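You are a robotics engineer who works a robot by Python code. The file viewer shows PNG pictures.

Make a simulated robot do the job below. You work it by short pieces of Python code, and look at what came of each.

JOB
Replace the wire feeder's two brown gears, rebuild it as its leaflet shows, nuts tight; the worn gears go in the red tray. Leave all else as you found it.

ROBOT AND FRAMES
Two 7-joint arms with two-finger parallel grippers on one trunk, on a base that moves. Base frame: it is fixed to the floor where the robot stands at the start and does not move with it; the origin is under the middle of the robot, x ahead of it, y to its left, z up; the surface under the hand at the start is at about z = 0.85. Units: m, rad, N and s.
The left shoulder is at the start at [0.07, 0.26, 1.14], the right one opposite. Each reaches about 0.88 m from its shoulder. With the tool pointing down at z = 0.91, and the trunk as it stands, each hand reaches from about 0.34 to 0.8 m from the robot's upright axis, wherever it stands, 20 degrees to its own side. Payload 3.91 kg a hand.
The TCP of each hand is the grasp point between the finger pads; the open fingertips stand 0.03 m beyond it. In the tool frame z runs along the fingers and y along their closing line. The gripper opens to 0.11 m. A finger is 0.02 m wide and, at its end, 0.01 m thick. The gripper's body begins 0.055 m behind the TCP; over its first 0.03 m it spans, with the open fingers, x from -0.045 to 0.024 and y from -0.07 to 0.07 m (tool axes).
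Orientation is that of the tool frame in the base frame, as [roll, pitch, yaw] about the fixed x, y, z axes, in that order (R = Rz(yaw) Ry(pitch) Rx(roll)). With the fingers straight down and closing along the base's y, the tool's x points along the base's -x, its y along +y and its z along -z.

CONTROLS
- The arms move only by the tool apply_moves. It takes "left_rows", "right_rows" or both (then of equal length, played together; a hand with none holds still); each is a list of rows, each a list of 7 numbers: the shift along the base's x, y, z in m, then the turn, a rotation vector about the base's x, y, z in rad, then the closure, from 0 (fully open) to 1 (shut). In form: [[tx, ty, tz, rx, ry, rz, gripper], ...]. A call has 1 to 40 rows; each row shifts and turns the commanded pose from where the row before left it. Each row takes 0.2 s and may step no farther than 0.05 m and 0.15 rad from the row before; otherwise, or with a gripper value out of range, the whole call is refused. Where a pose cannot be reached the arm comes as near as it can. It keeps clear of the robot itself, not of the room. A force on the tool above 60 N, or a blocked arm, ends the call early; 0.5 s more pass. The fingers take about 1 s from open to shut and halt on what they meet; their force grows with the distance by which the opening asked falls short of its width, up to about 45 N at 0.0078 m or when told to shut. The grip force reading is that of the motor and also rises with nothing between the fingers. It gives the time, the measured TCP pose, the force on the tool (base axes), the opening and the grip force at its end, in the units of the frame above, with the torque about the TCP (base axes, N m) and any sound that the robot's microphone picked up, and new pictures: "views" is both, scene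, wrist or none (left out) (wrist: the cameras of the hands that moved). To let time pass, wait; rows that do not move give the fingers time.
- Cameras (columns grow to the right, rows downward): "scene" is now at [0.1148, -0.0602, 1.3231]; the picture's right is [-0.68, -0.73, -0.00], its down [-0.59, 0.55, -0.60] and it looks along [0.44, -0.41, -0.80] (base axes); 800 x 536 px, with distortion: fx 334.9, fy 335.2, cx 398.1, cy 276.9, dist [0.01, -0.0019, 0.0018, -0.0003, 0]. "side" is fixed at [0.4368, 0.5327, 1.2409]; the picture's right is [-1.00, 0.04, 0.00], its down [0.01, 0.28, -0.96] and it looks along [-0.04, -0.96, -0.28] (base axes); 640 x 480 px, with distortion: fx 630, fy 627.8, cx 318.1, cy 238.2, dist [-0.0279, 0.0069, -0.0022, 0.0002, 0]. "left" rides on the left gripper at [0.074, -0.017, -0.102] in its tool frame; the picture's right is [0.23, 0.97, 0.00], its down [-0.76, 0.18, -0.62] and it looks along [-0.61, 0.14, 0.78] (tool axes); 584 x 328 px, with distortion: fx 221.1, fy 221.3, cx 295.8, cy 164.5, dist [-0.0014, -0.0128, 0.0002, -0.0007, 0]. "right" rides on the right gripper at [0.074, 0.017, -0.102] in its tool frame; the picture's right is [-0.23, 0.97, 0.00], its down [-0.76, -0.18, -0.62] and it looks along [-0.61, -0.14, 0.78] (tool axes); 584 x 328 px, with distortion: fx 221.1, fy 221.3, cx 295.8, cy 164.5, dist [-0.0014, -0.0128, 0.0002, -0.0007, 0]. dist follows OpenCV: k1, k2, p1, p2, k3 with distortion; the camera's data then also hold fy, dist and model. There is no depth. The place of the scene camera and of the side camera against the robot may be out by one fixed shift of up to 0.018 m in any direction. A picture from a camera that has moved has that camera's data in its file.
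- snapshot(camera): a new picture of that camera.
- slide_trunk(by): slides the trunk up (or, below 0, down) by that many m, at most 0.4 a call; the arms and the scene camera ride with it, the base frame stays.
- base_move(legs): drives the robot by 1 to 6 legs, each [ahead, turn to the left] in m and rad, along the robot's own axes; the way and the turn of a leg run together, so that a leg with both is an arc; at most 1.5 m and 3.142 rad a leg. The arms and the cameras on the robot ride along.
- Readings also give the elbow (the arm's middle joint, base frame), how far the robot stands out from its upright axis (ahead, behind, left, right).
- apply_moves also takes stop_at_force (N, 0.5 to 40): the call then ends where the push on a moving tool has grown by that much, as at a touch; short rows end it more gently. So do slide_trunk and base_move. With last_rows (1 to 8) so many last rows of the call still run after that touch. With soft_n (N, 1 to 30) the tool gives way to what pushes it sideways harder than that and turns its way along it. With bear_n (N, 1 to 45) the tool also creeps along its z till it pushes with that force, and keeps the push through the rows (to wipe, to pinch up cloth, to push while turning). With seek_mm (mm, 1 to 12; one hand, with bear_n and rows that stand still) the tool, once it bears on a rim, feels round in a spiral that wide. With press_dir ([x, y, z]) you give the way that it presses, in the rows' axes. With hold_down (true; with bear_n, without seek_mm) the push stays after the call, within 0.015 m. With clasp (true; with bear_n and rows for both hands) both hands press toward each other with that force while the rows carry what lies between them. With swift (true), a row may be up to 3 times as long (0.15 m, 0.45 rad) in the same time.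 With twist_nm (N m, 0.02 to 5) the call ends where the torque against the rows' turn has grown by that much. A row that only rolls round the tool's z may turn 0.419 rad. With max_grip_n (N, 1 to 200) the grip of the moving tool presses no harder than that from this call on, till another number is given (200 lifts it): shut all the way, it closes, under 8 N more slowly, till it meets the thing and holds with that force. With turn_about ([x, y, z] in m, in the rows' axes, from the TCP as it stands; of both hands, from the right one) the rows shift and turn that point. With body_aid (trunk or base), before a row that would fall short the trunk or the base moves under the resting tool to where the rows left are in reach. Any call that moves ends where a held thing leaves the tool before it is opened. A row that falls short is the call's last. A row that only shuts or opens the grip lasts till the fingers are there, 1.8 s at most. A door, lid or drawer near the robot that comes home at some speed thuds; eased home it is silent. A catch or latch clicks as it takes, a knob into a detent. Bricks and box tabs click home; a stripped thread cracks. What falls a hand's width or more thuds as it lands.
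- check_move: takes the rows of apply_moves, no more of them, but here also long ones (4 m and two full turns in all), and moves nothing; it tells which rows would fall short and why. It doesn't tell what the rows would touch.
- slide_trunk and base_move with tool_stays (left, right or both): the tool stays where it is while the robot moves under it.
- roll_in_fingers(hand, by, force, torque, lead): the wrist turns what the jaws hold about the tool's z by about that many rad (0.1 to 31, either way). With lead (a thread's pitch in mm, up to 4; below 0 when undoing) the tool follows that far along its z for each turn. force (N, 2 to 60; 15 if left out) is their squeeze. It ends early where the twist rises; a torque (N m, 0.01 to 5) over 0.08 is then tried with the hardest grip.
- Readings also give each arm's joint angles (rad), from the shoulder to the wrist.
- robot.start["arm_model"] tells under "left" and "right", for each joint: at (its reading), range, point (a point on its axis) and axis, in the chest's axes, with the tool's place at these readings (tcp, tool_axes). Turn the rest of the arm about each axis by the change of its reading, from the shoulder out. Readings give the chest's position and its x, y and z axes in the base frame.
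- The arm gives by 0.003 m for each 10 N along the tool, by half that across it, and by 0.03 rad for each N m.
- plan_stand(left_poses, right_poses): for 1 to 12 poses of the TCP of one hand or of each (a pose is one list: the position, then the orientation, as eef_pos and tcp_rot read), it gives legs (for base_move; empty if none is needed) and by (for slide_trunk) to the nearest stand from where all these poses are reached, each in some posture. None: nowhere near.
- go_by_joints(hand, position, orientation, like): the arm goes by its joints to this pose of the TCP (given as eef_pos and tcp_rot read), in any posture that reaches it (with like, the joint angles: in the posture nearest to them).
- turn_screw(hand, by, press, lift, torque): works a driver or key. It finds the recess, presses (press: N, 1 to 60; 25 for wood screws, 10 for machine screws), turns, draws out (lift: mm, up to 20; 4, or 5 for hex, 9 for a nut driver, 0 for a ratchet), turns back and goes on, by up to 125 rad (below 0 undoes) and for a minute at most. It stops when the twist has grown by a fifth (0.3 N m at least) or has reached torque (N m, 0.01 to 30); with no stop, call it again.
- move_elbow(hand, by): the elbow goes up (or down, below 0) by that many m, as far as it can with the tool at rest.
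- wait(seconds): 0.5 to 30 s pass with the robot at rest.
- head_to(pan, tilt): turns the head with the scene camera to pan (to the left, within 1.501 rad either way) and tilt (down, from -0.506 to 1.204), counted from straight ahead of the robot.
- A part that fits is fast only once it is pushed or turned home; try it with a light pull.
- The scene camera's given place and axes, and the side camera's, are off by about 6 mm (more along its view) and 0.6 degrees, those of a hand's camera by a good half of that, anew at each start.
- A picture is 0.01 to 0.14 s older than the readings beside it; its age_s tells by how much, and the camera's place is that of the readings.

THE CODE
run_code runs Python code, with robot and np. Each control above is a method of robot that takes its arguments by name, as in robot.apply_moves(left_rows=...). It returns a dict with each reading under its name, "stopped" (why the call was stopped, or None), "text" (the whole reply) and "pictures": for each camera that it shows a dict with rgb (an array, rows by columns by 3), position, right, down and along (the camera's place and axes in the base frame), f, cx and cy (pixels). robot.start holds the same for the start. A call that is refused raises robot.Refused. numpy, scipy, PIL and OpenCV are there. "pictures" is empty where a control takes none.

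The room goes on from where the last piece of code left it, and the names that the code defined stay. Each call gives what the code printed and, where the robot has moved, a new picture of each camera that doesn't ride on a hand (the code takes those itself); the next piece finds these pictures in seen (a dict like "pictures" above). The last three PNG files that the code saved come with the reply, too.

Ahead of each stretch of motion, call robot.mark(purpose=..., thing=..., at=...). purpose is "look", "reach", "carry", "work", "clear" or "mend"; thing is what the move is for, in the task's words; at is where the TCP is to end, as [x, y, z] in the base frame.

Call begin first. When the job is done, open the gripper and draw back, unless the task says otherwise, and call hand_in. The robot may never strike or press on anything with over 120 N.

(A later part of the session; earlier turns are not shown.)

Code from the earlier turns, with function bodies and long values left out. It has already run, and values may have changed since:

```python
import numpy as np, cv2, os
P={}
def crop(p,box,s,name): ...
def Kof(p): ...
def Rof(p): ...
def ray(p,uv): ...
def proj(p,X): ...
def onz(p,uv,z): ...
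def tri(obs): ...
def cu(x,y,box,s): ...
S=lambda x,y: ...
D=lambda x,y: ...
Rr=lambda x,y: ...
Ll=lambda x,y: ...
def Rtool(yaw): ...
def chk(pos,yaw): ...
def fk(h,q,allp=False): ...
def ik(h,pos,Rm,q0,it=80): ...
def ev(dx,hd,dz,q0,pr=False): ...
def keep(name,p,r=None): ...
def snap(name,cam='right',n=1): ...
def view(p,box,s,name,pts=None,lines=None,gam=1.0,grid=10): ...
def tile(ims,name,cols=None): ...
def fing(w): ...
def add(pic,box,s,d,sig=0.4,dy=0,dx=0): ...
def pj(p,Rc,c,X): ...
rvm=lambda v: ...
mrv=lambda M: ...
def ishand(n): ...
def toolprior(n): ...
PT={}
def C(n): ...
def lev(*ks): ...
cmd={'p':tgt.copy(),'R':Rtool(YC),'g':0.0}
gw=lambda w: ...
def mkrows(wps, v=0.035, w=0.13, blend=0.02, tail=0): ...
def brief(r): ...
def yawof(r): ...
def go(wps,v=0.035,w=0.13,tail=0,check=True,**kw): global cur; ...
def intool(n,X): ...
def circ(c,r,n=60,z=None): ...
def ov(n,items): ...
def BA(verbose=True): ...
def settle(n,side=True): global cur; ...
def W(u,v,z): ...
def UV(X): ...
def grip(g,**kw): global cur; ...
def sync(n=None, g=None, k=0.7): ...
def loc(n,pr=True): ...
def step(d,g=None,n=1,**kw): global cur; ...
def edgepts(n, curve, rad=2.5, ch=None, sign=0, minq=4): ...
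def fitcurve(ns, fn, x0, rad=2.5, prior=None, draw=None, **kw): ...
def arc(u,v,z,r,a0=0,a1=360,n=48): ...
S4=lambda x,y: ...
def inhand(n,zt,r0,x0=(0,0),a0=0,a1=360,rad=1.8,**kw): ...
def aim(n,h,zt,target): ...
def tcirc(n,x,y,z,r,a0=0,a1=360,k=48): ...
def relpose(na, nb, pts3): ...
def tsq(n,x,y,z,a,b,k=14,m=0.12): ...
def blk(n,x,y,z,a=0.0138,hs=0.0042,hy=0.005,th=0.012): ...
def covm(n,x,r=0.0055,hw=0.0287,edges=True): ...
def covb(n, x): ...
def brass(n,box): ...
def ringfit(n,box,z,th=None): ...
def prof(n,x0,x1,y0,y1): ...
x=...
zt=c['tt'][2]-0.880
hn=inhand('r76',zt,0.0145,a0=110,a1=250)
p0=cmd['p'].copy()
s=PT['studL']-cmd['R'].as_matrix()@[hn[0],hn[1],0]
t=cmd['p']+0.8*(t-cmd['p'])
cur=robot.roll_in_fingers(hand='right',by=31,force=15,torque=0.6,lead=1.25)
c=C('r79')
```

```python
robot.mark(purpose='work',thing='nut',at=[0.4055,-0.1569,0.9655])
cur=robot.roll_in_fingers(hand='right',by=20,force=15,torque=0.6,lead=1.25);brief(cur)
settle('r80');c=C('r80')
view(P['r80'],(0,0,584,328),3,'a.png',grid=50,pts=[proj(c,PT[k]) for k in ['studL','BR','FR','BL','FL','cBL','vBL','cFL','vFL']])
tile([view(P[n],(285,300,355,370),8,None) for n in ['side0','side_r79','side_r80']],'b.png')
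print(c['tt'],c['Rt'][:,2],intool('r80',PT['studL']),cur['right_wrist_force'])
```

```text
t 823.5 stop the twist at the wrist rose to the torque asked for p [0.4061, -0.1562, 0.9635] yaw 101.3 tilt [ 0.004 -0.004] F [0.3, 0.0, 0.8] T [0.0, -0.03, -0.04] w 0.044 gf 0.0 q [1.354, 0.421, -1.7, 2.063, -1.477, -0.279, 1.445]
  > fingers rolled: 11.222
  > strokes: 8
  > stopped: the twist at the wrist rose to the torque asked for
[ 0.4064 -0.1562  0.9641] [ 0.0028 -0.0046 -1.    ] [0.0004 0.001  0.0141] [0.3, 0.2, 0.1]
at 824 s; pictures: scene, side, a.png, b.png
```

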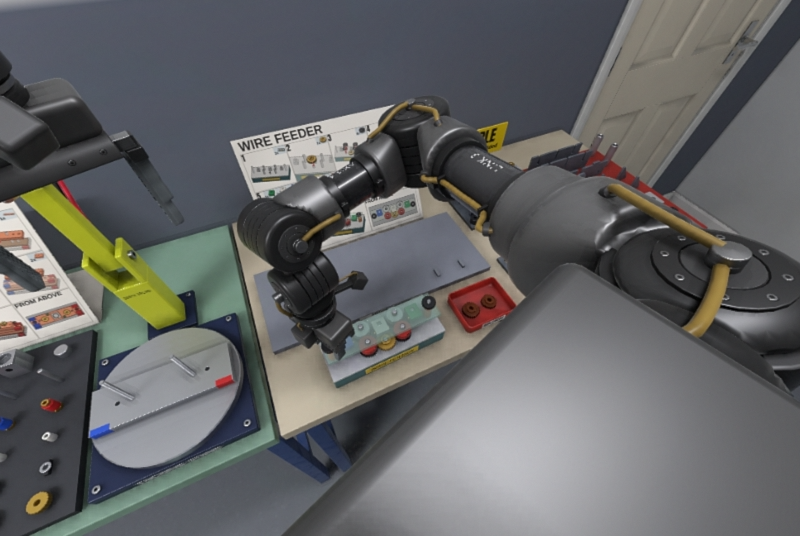

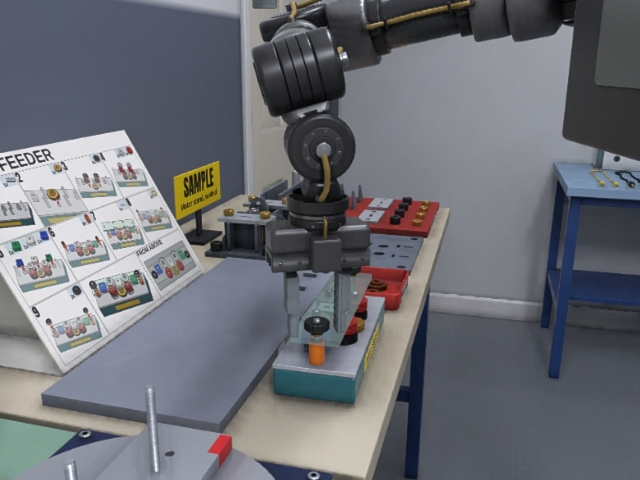

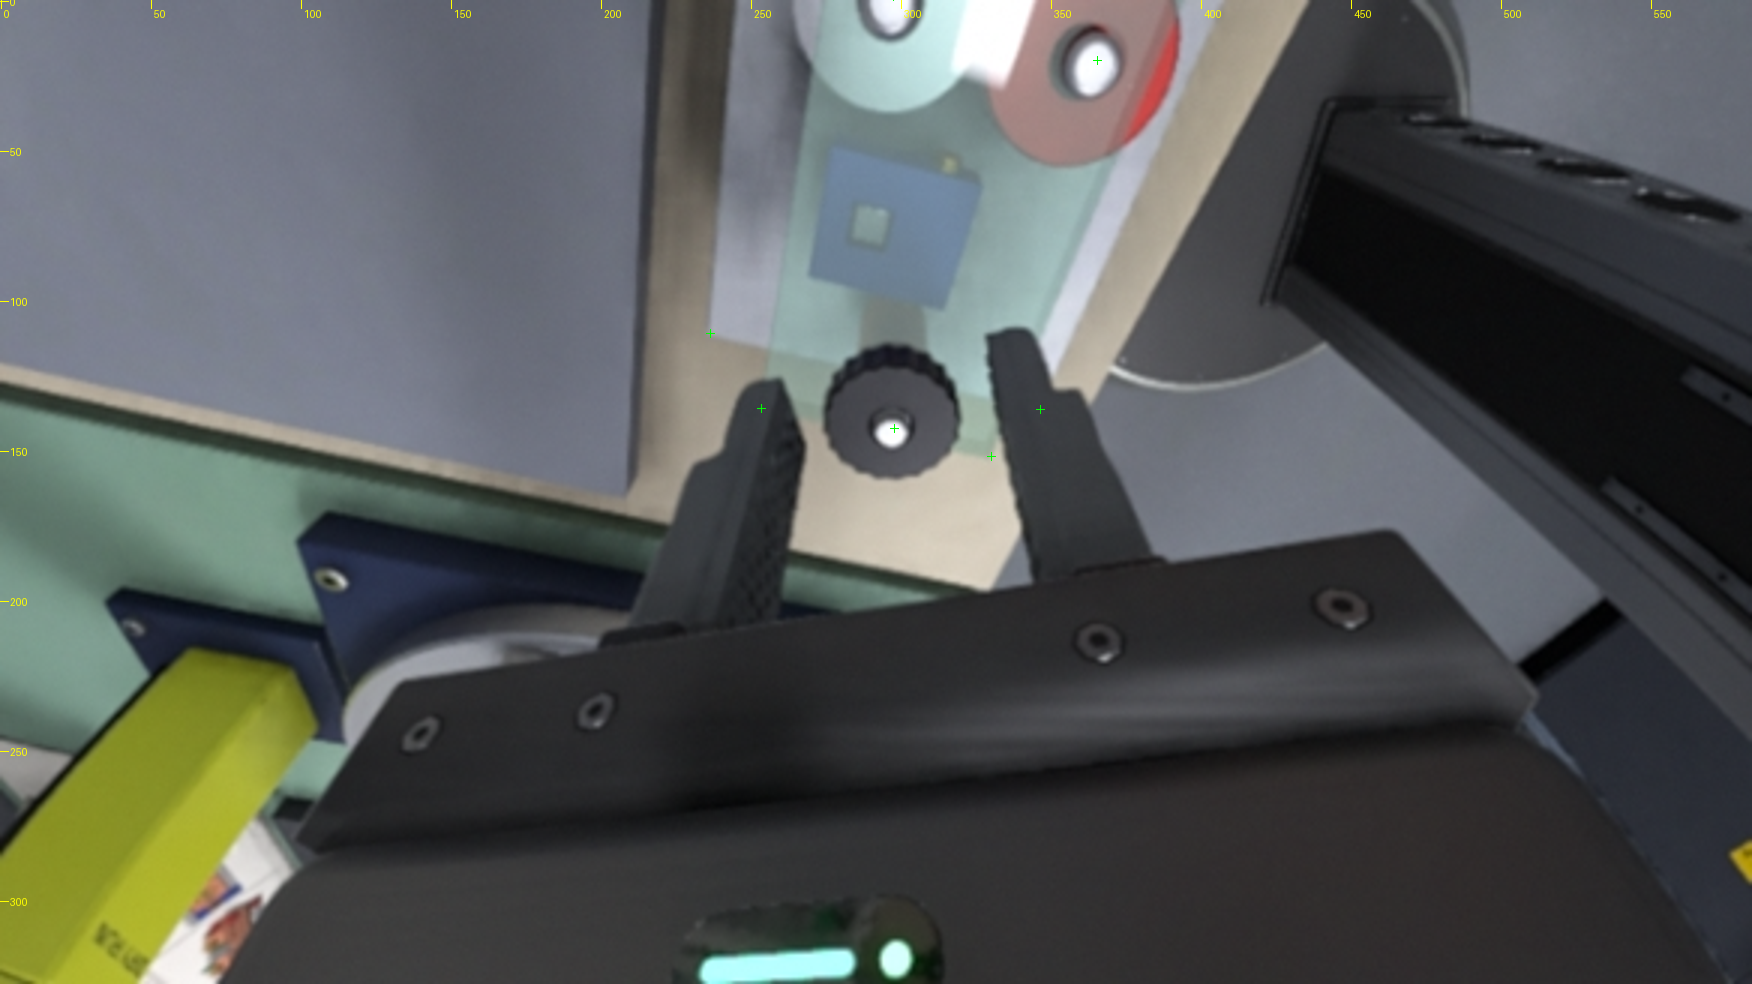

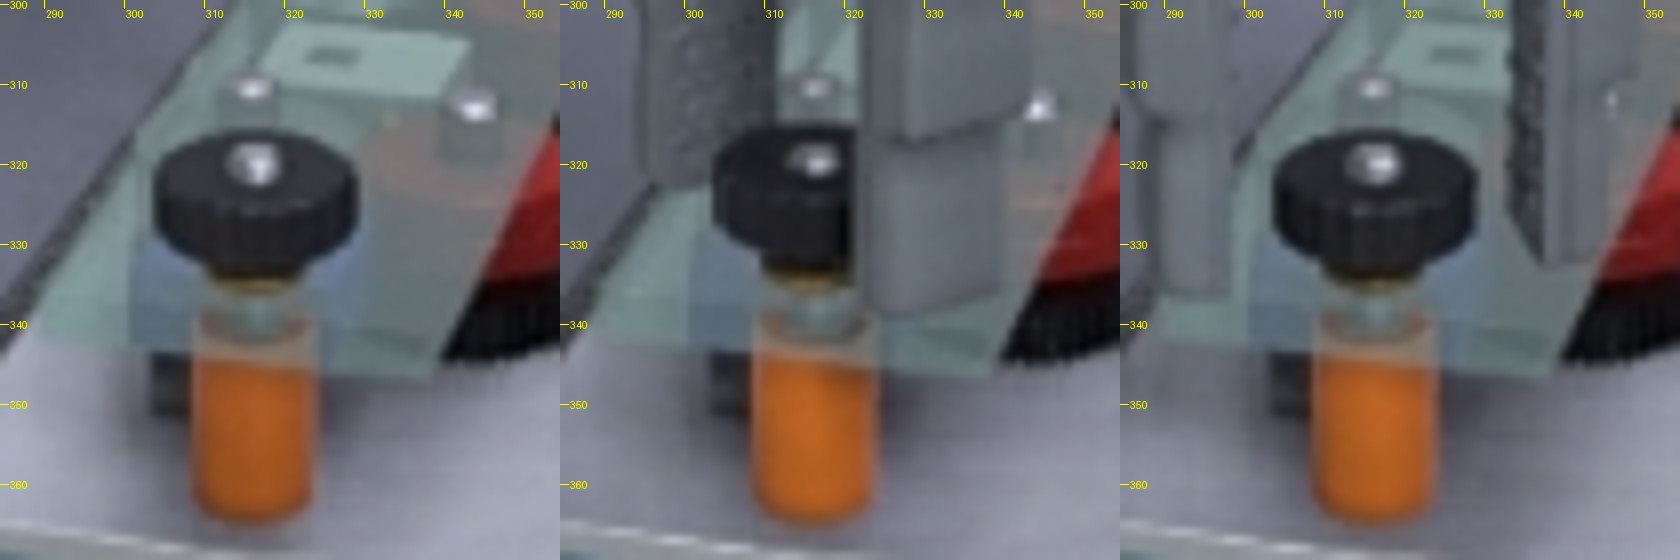

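```python
sync('r80',g=gw(0.044));p0=cmd['p'].copy()
robot.mark(purpose='clear',thing='nut',at=[0.41,-0.24,1.12])
go([([p0[0],p0[1],1.0],None,None),([0.408,-0.19,1.07],None,0.2),([0.41,-0.24,1.12],None,0.0)],v=0.03)
settle('r81');snap('scene81','scene')
tile([view(P['side3c'],(260,240,420,410),5.5,None),view(P['side_r81'],(260,240,420,410),5.5,None)],'a.png')
view(P['scene81'],(290,255,540,400),7,'b.png')
view(P['r81'],(0,0,584,328),3,'c.png',grid=0)
for n in ['side0','side3c','side_r81']: print(n,prof(n,311,322,313,319),prof(n,305,308,326,335),prof(n,356,359,260,265),prof(n,343,346,269,275))
```

```text
t 826.1 stop None p [0.4085, -0.2402, 1.1198] yaw 101.3 tilt [ 0.006 -0.001] F [-0.1, -0.3, 0.5] T [0.02, 0.01, 0.0] w 0.1097 gf 0.0 q [1.977, 0.637, -1.97, 2.314, -1.243, 0.134, 1.438]
  > right joints allow a turn about the tool's z of: [1.571, -4.363]
side0 [116. 118. 117.  84.  61.  93.] [ 33.  33.  34.  44.  64.  96. 125. 124. 117.] [109. 109.  94.  60.  55.] [ 31.  28.  29.  63. 127. 136.]
side3c [117. 119. 118.  85.  62.  93.] [ 35.  35.  37.  45.  64.  96. 124. 123. 117.] [98. 97. 85. 51. 43.] [ 28.  26.  26.  57. 117. 126.]
side_r81 [115. 117. 117.  84.  59.  90.] [ 32.  33.  34.  39.  57.  98. 117. 118. 116.] [111. 112.  96.  62.  59.] [ 27.  26.  27.  61. 126. 141.]
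at 827 s; pictures: scene, side, a.png, b.png, c.png
```

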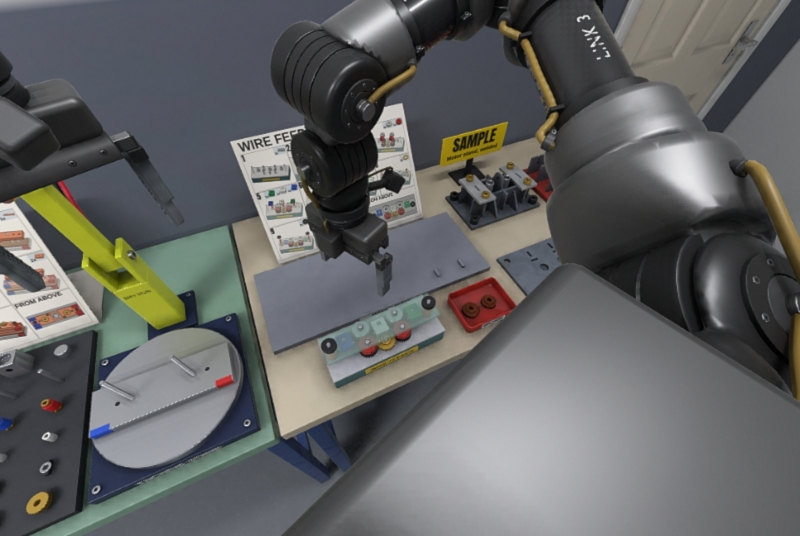

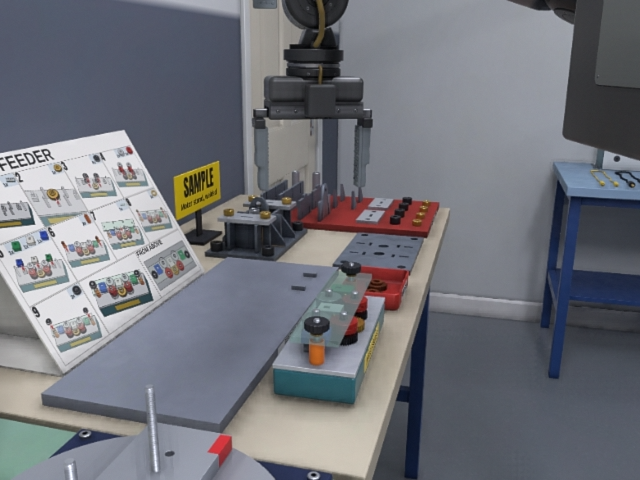

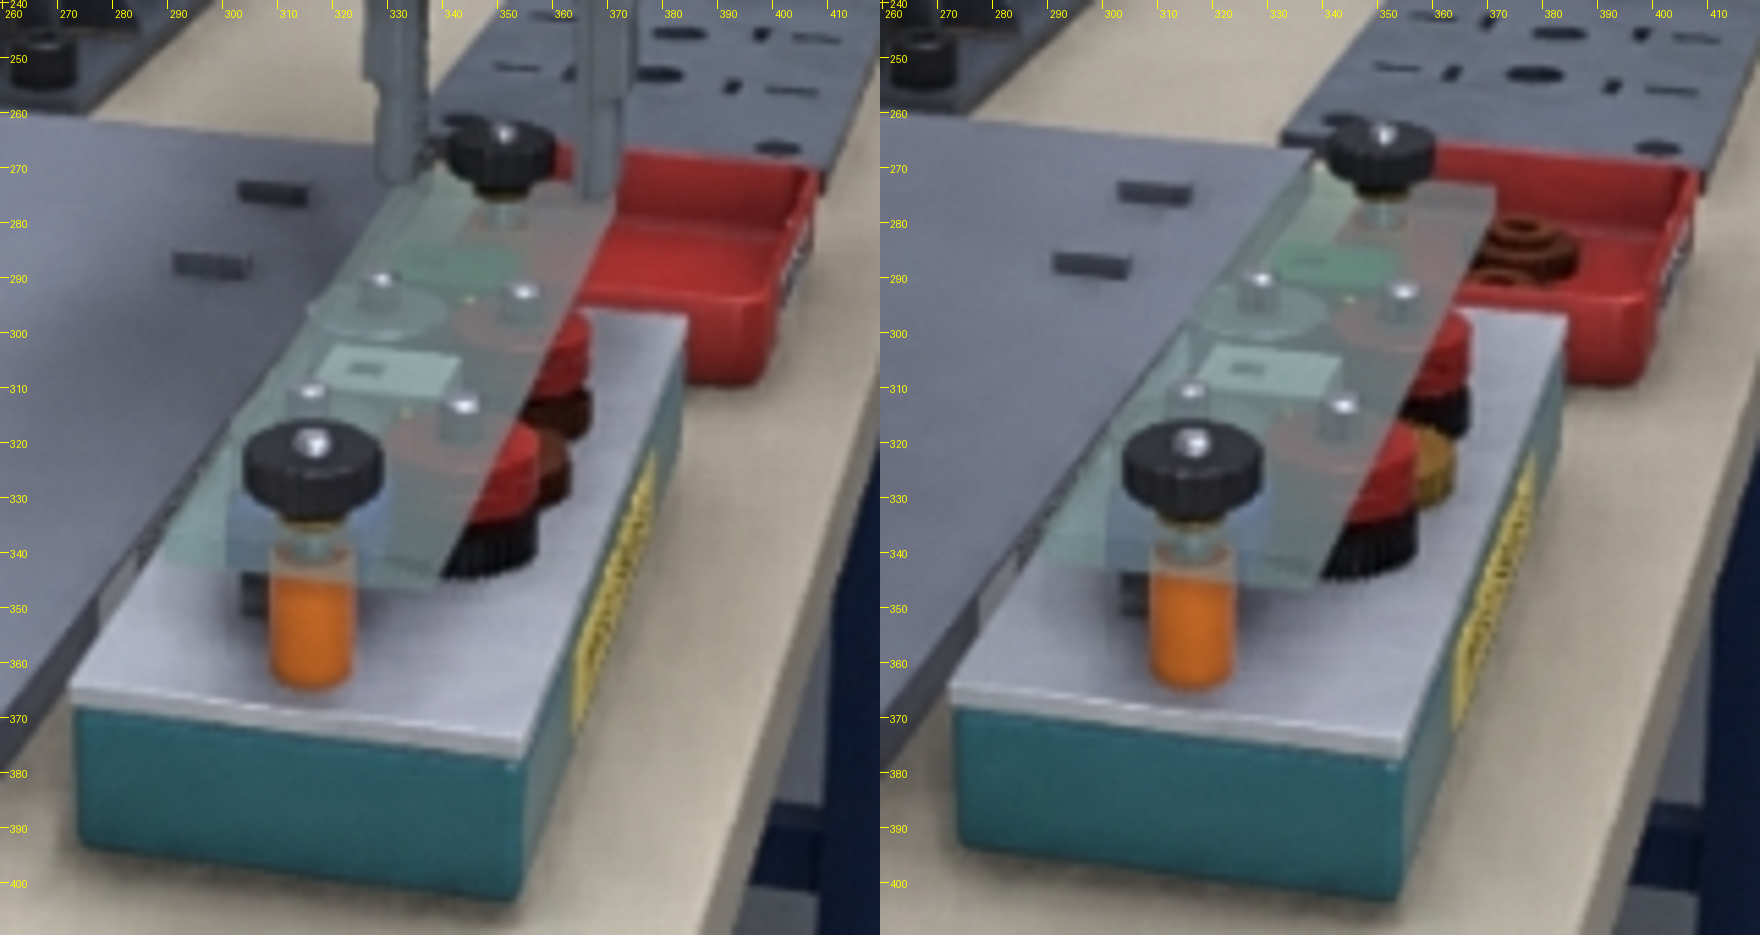

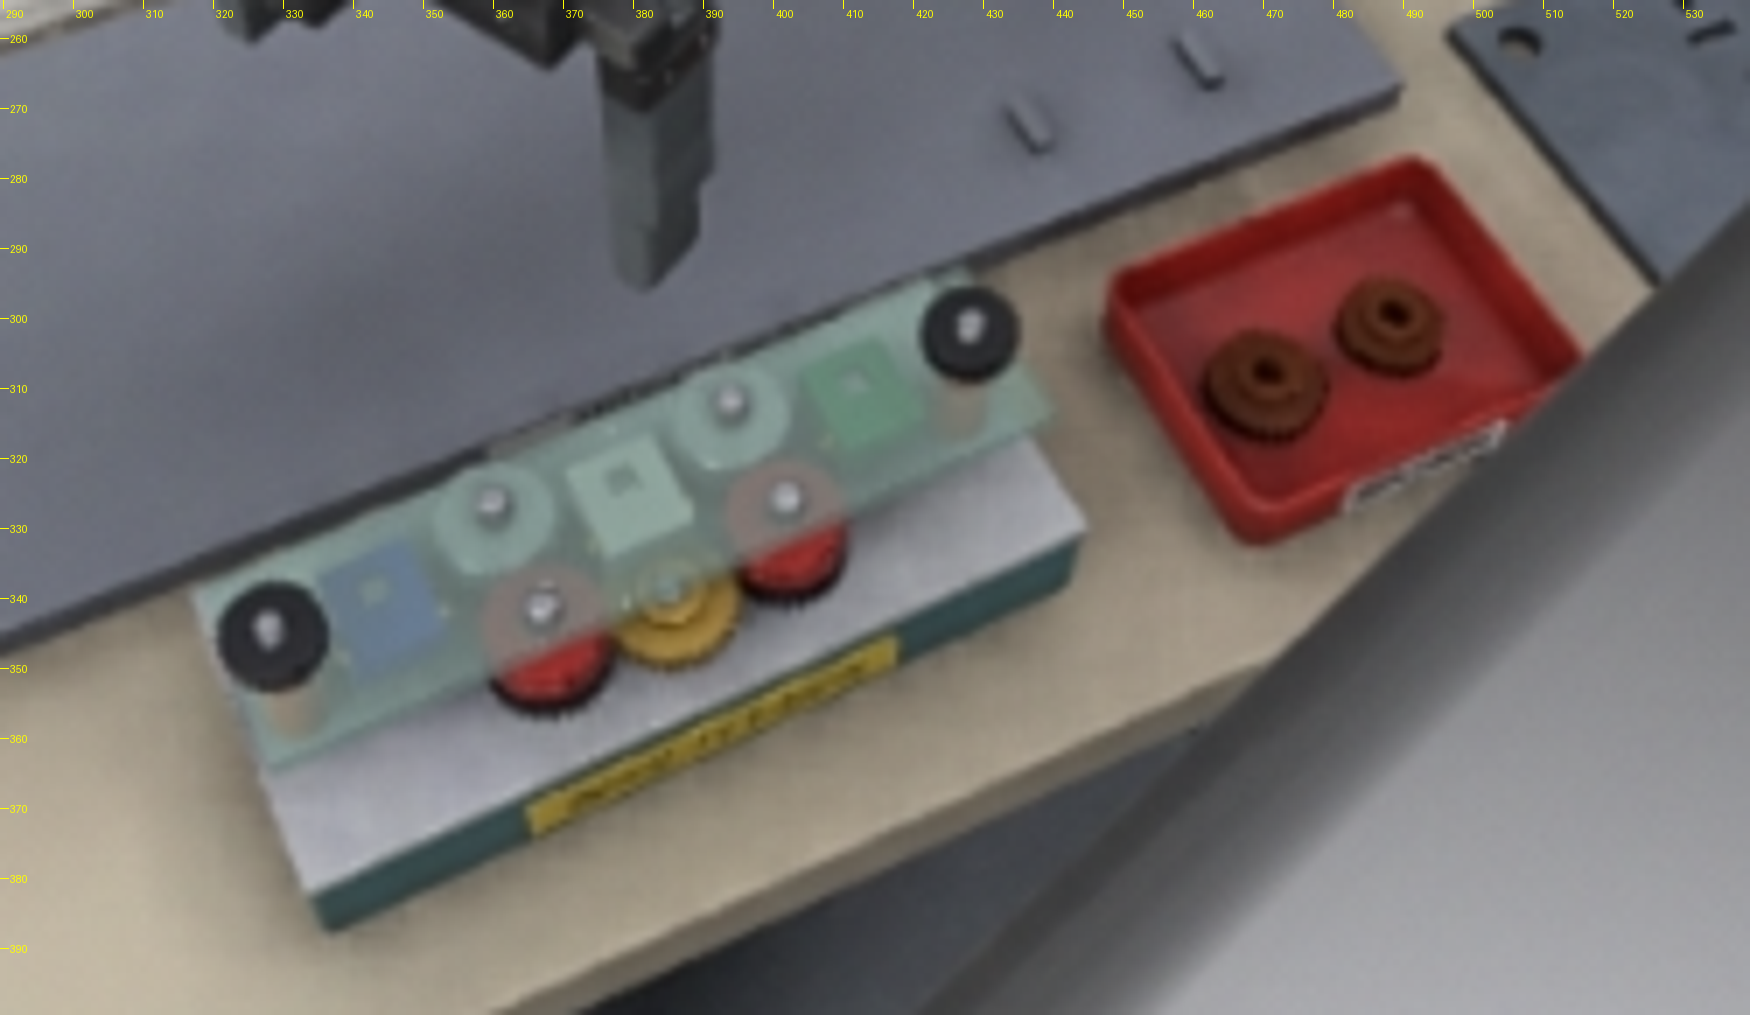

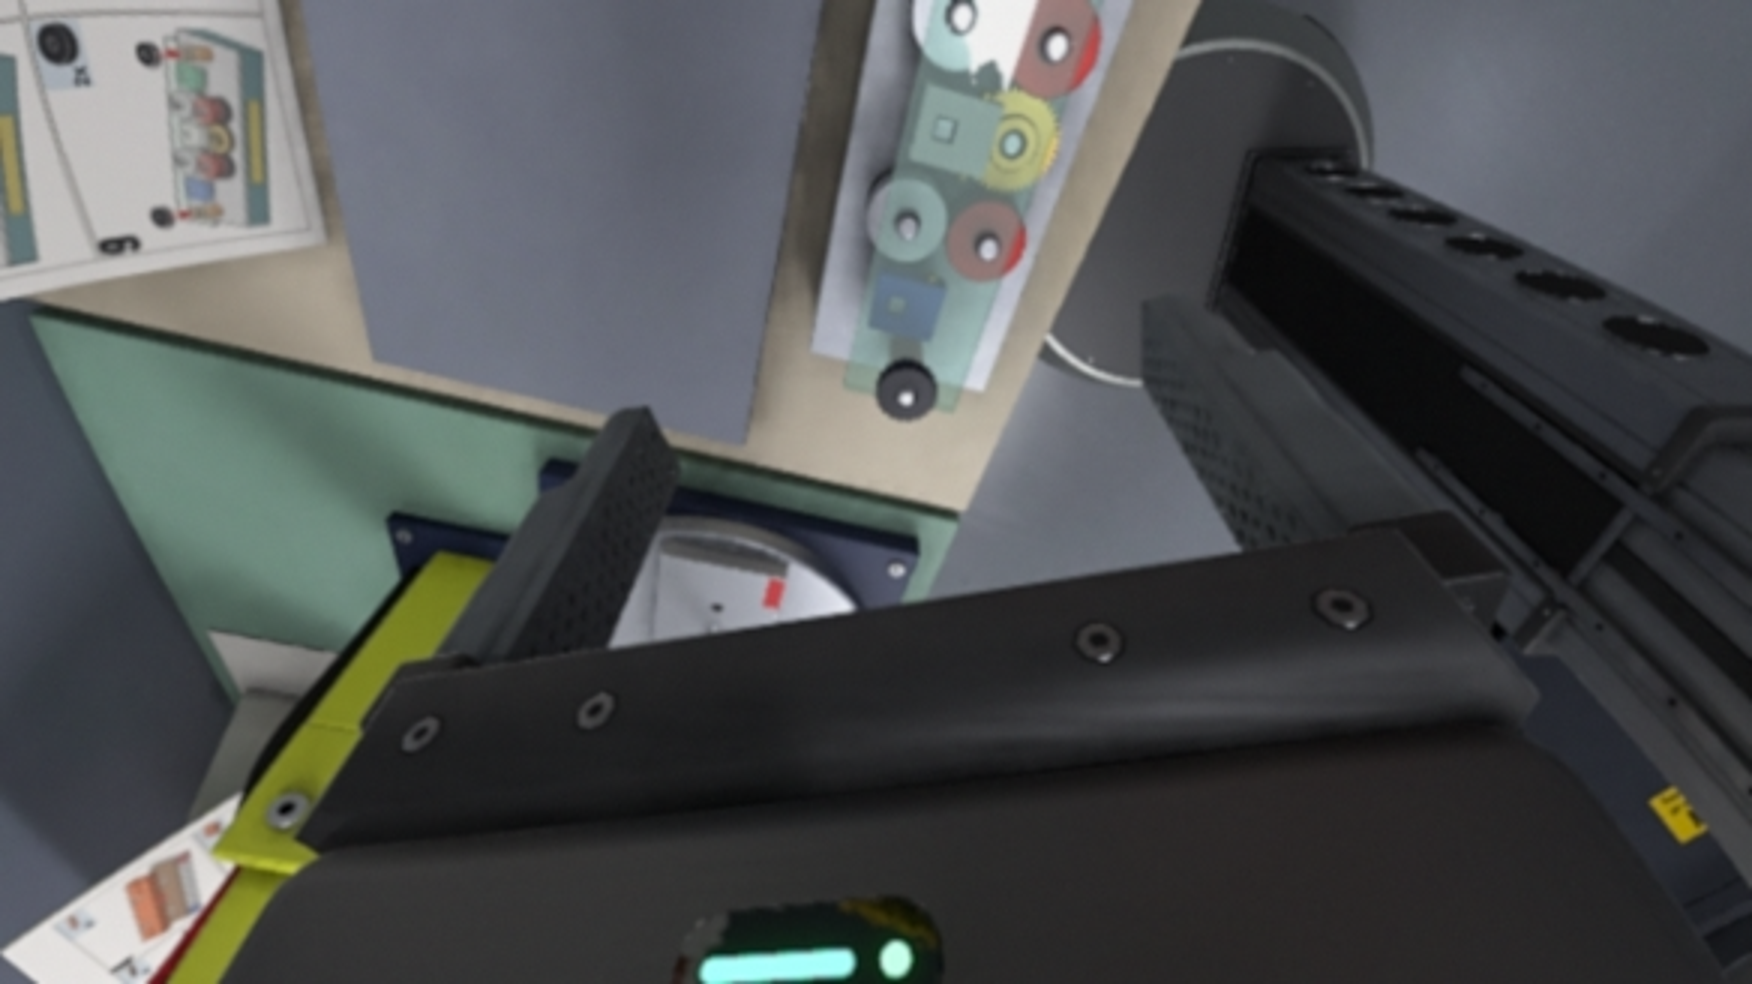

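Request:
hand_in()

```text
Handed in.
```

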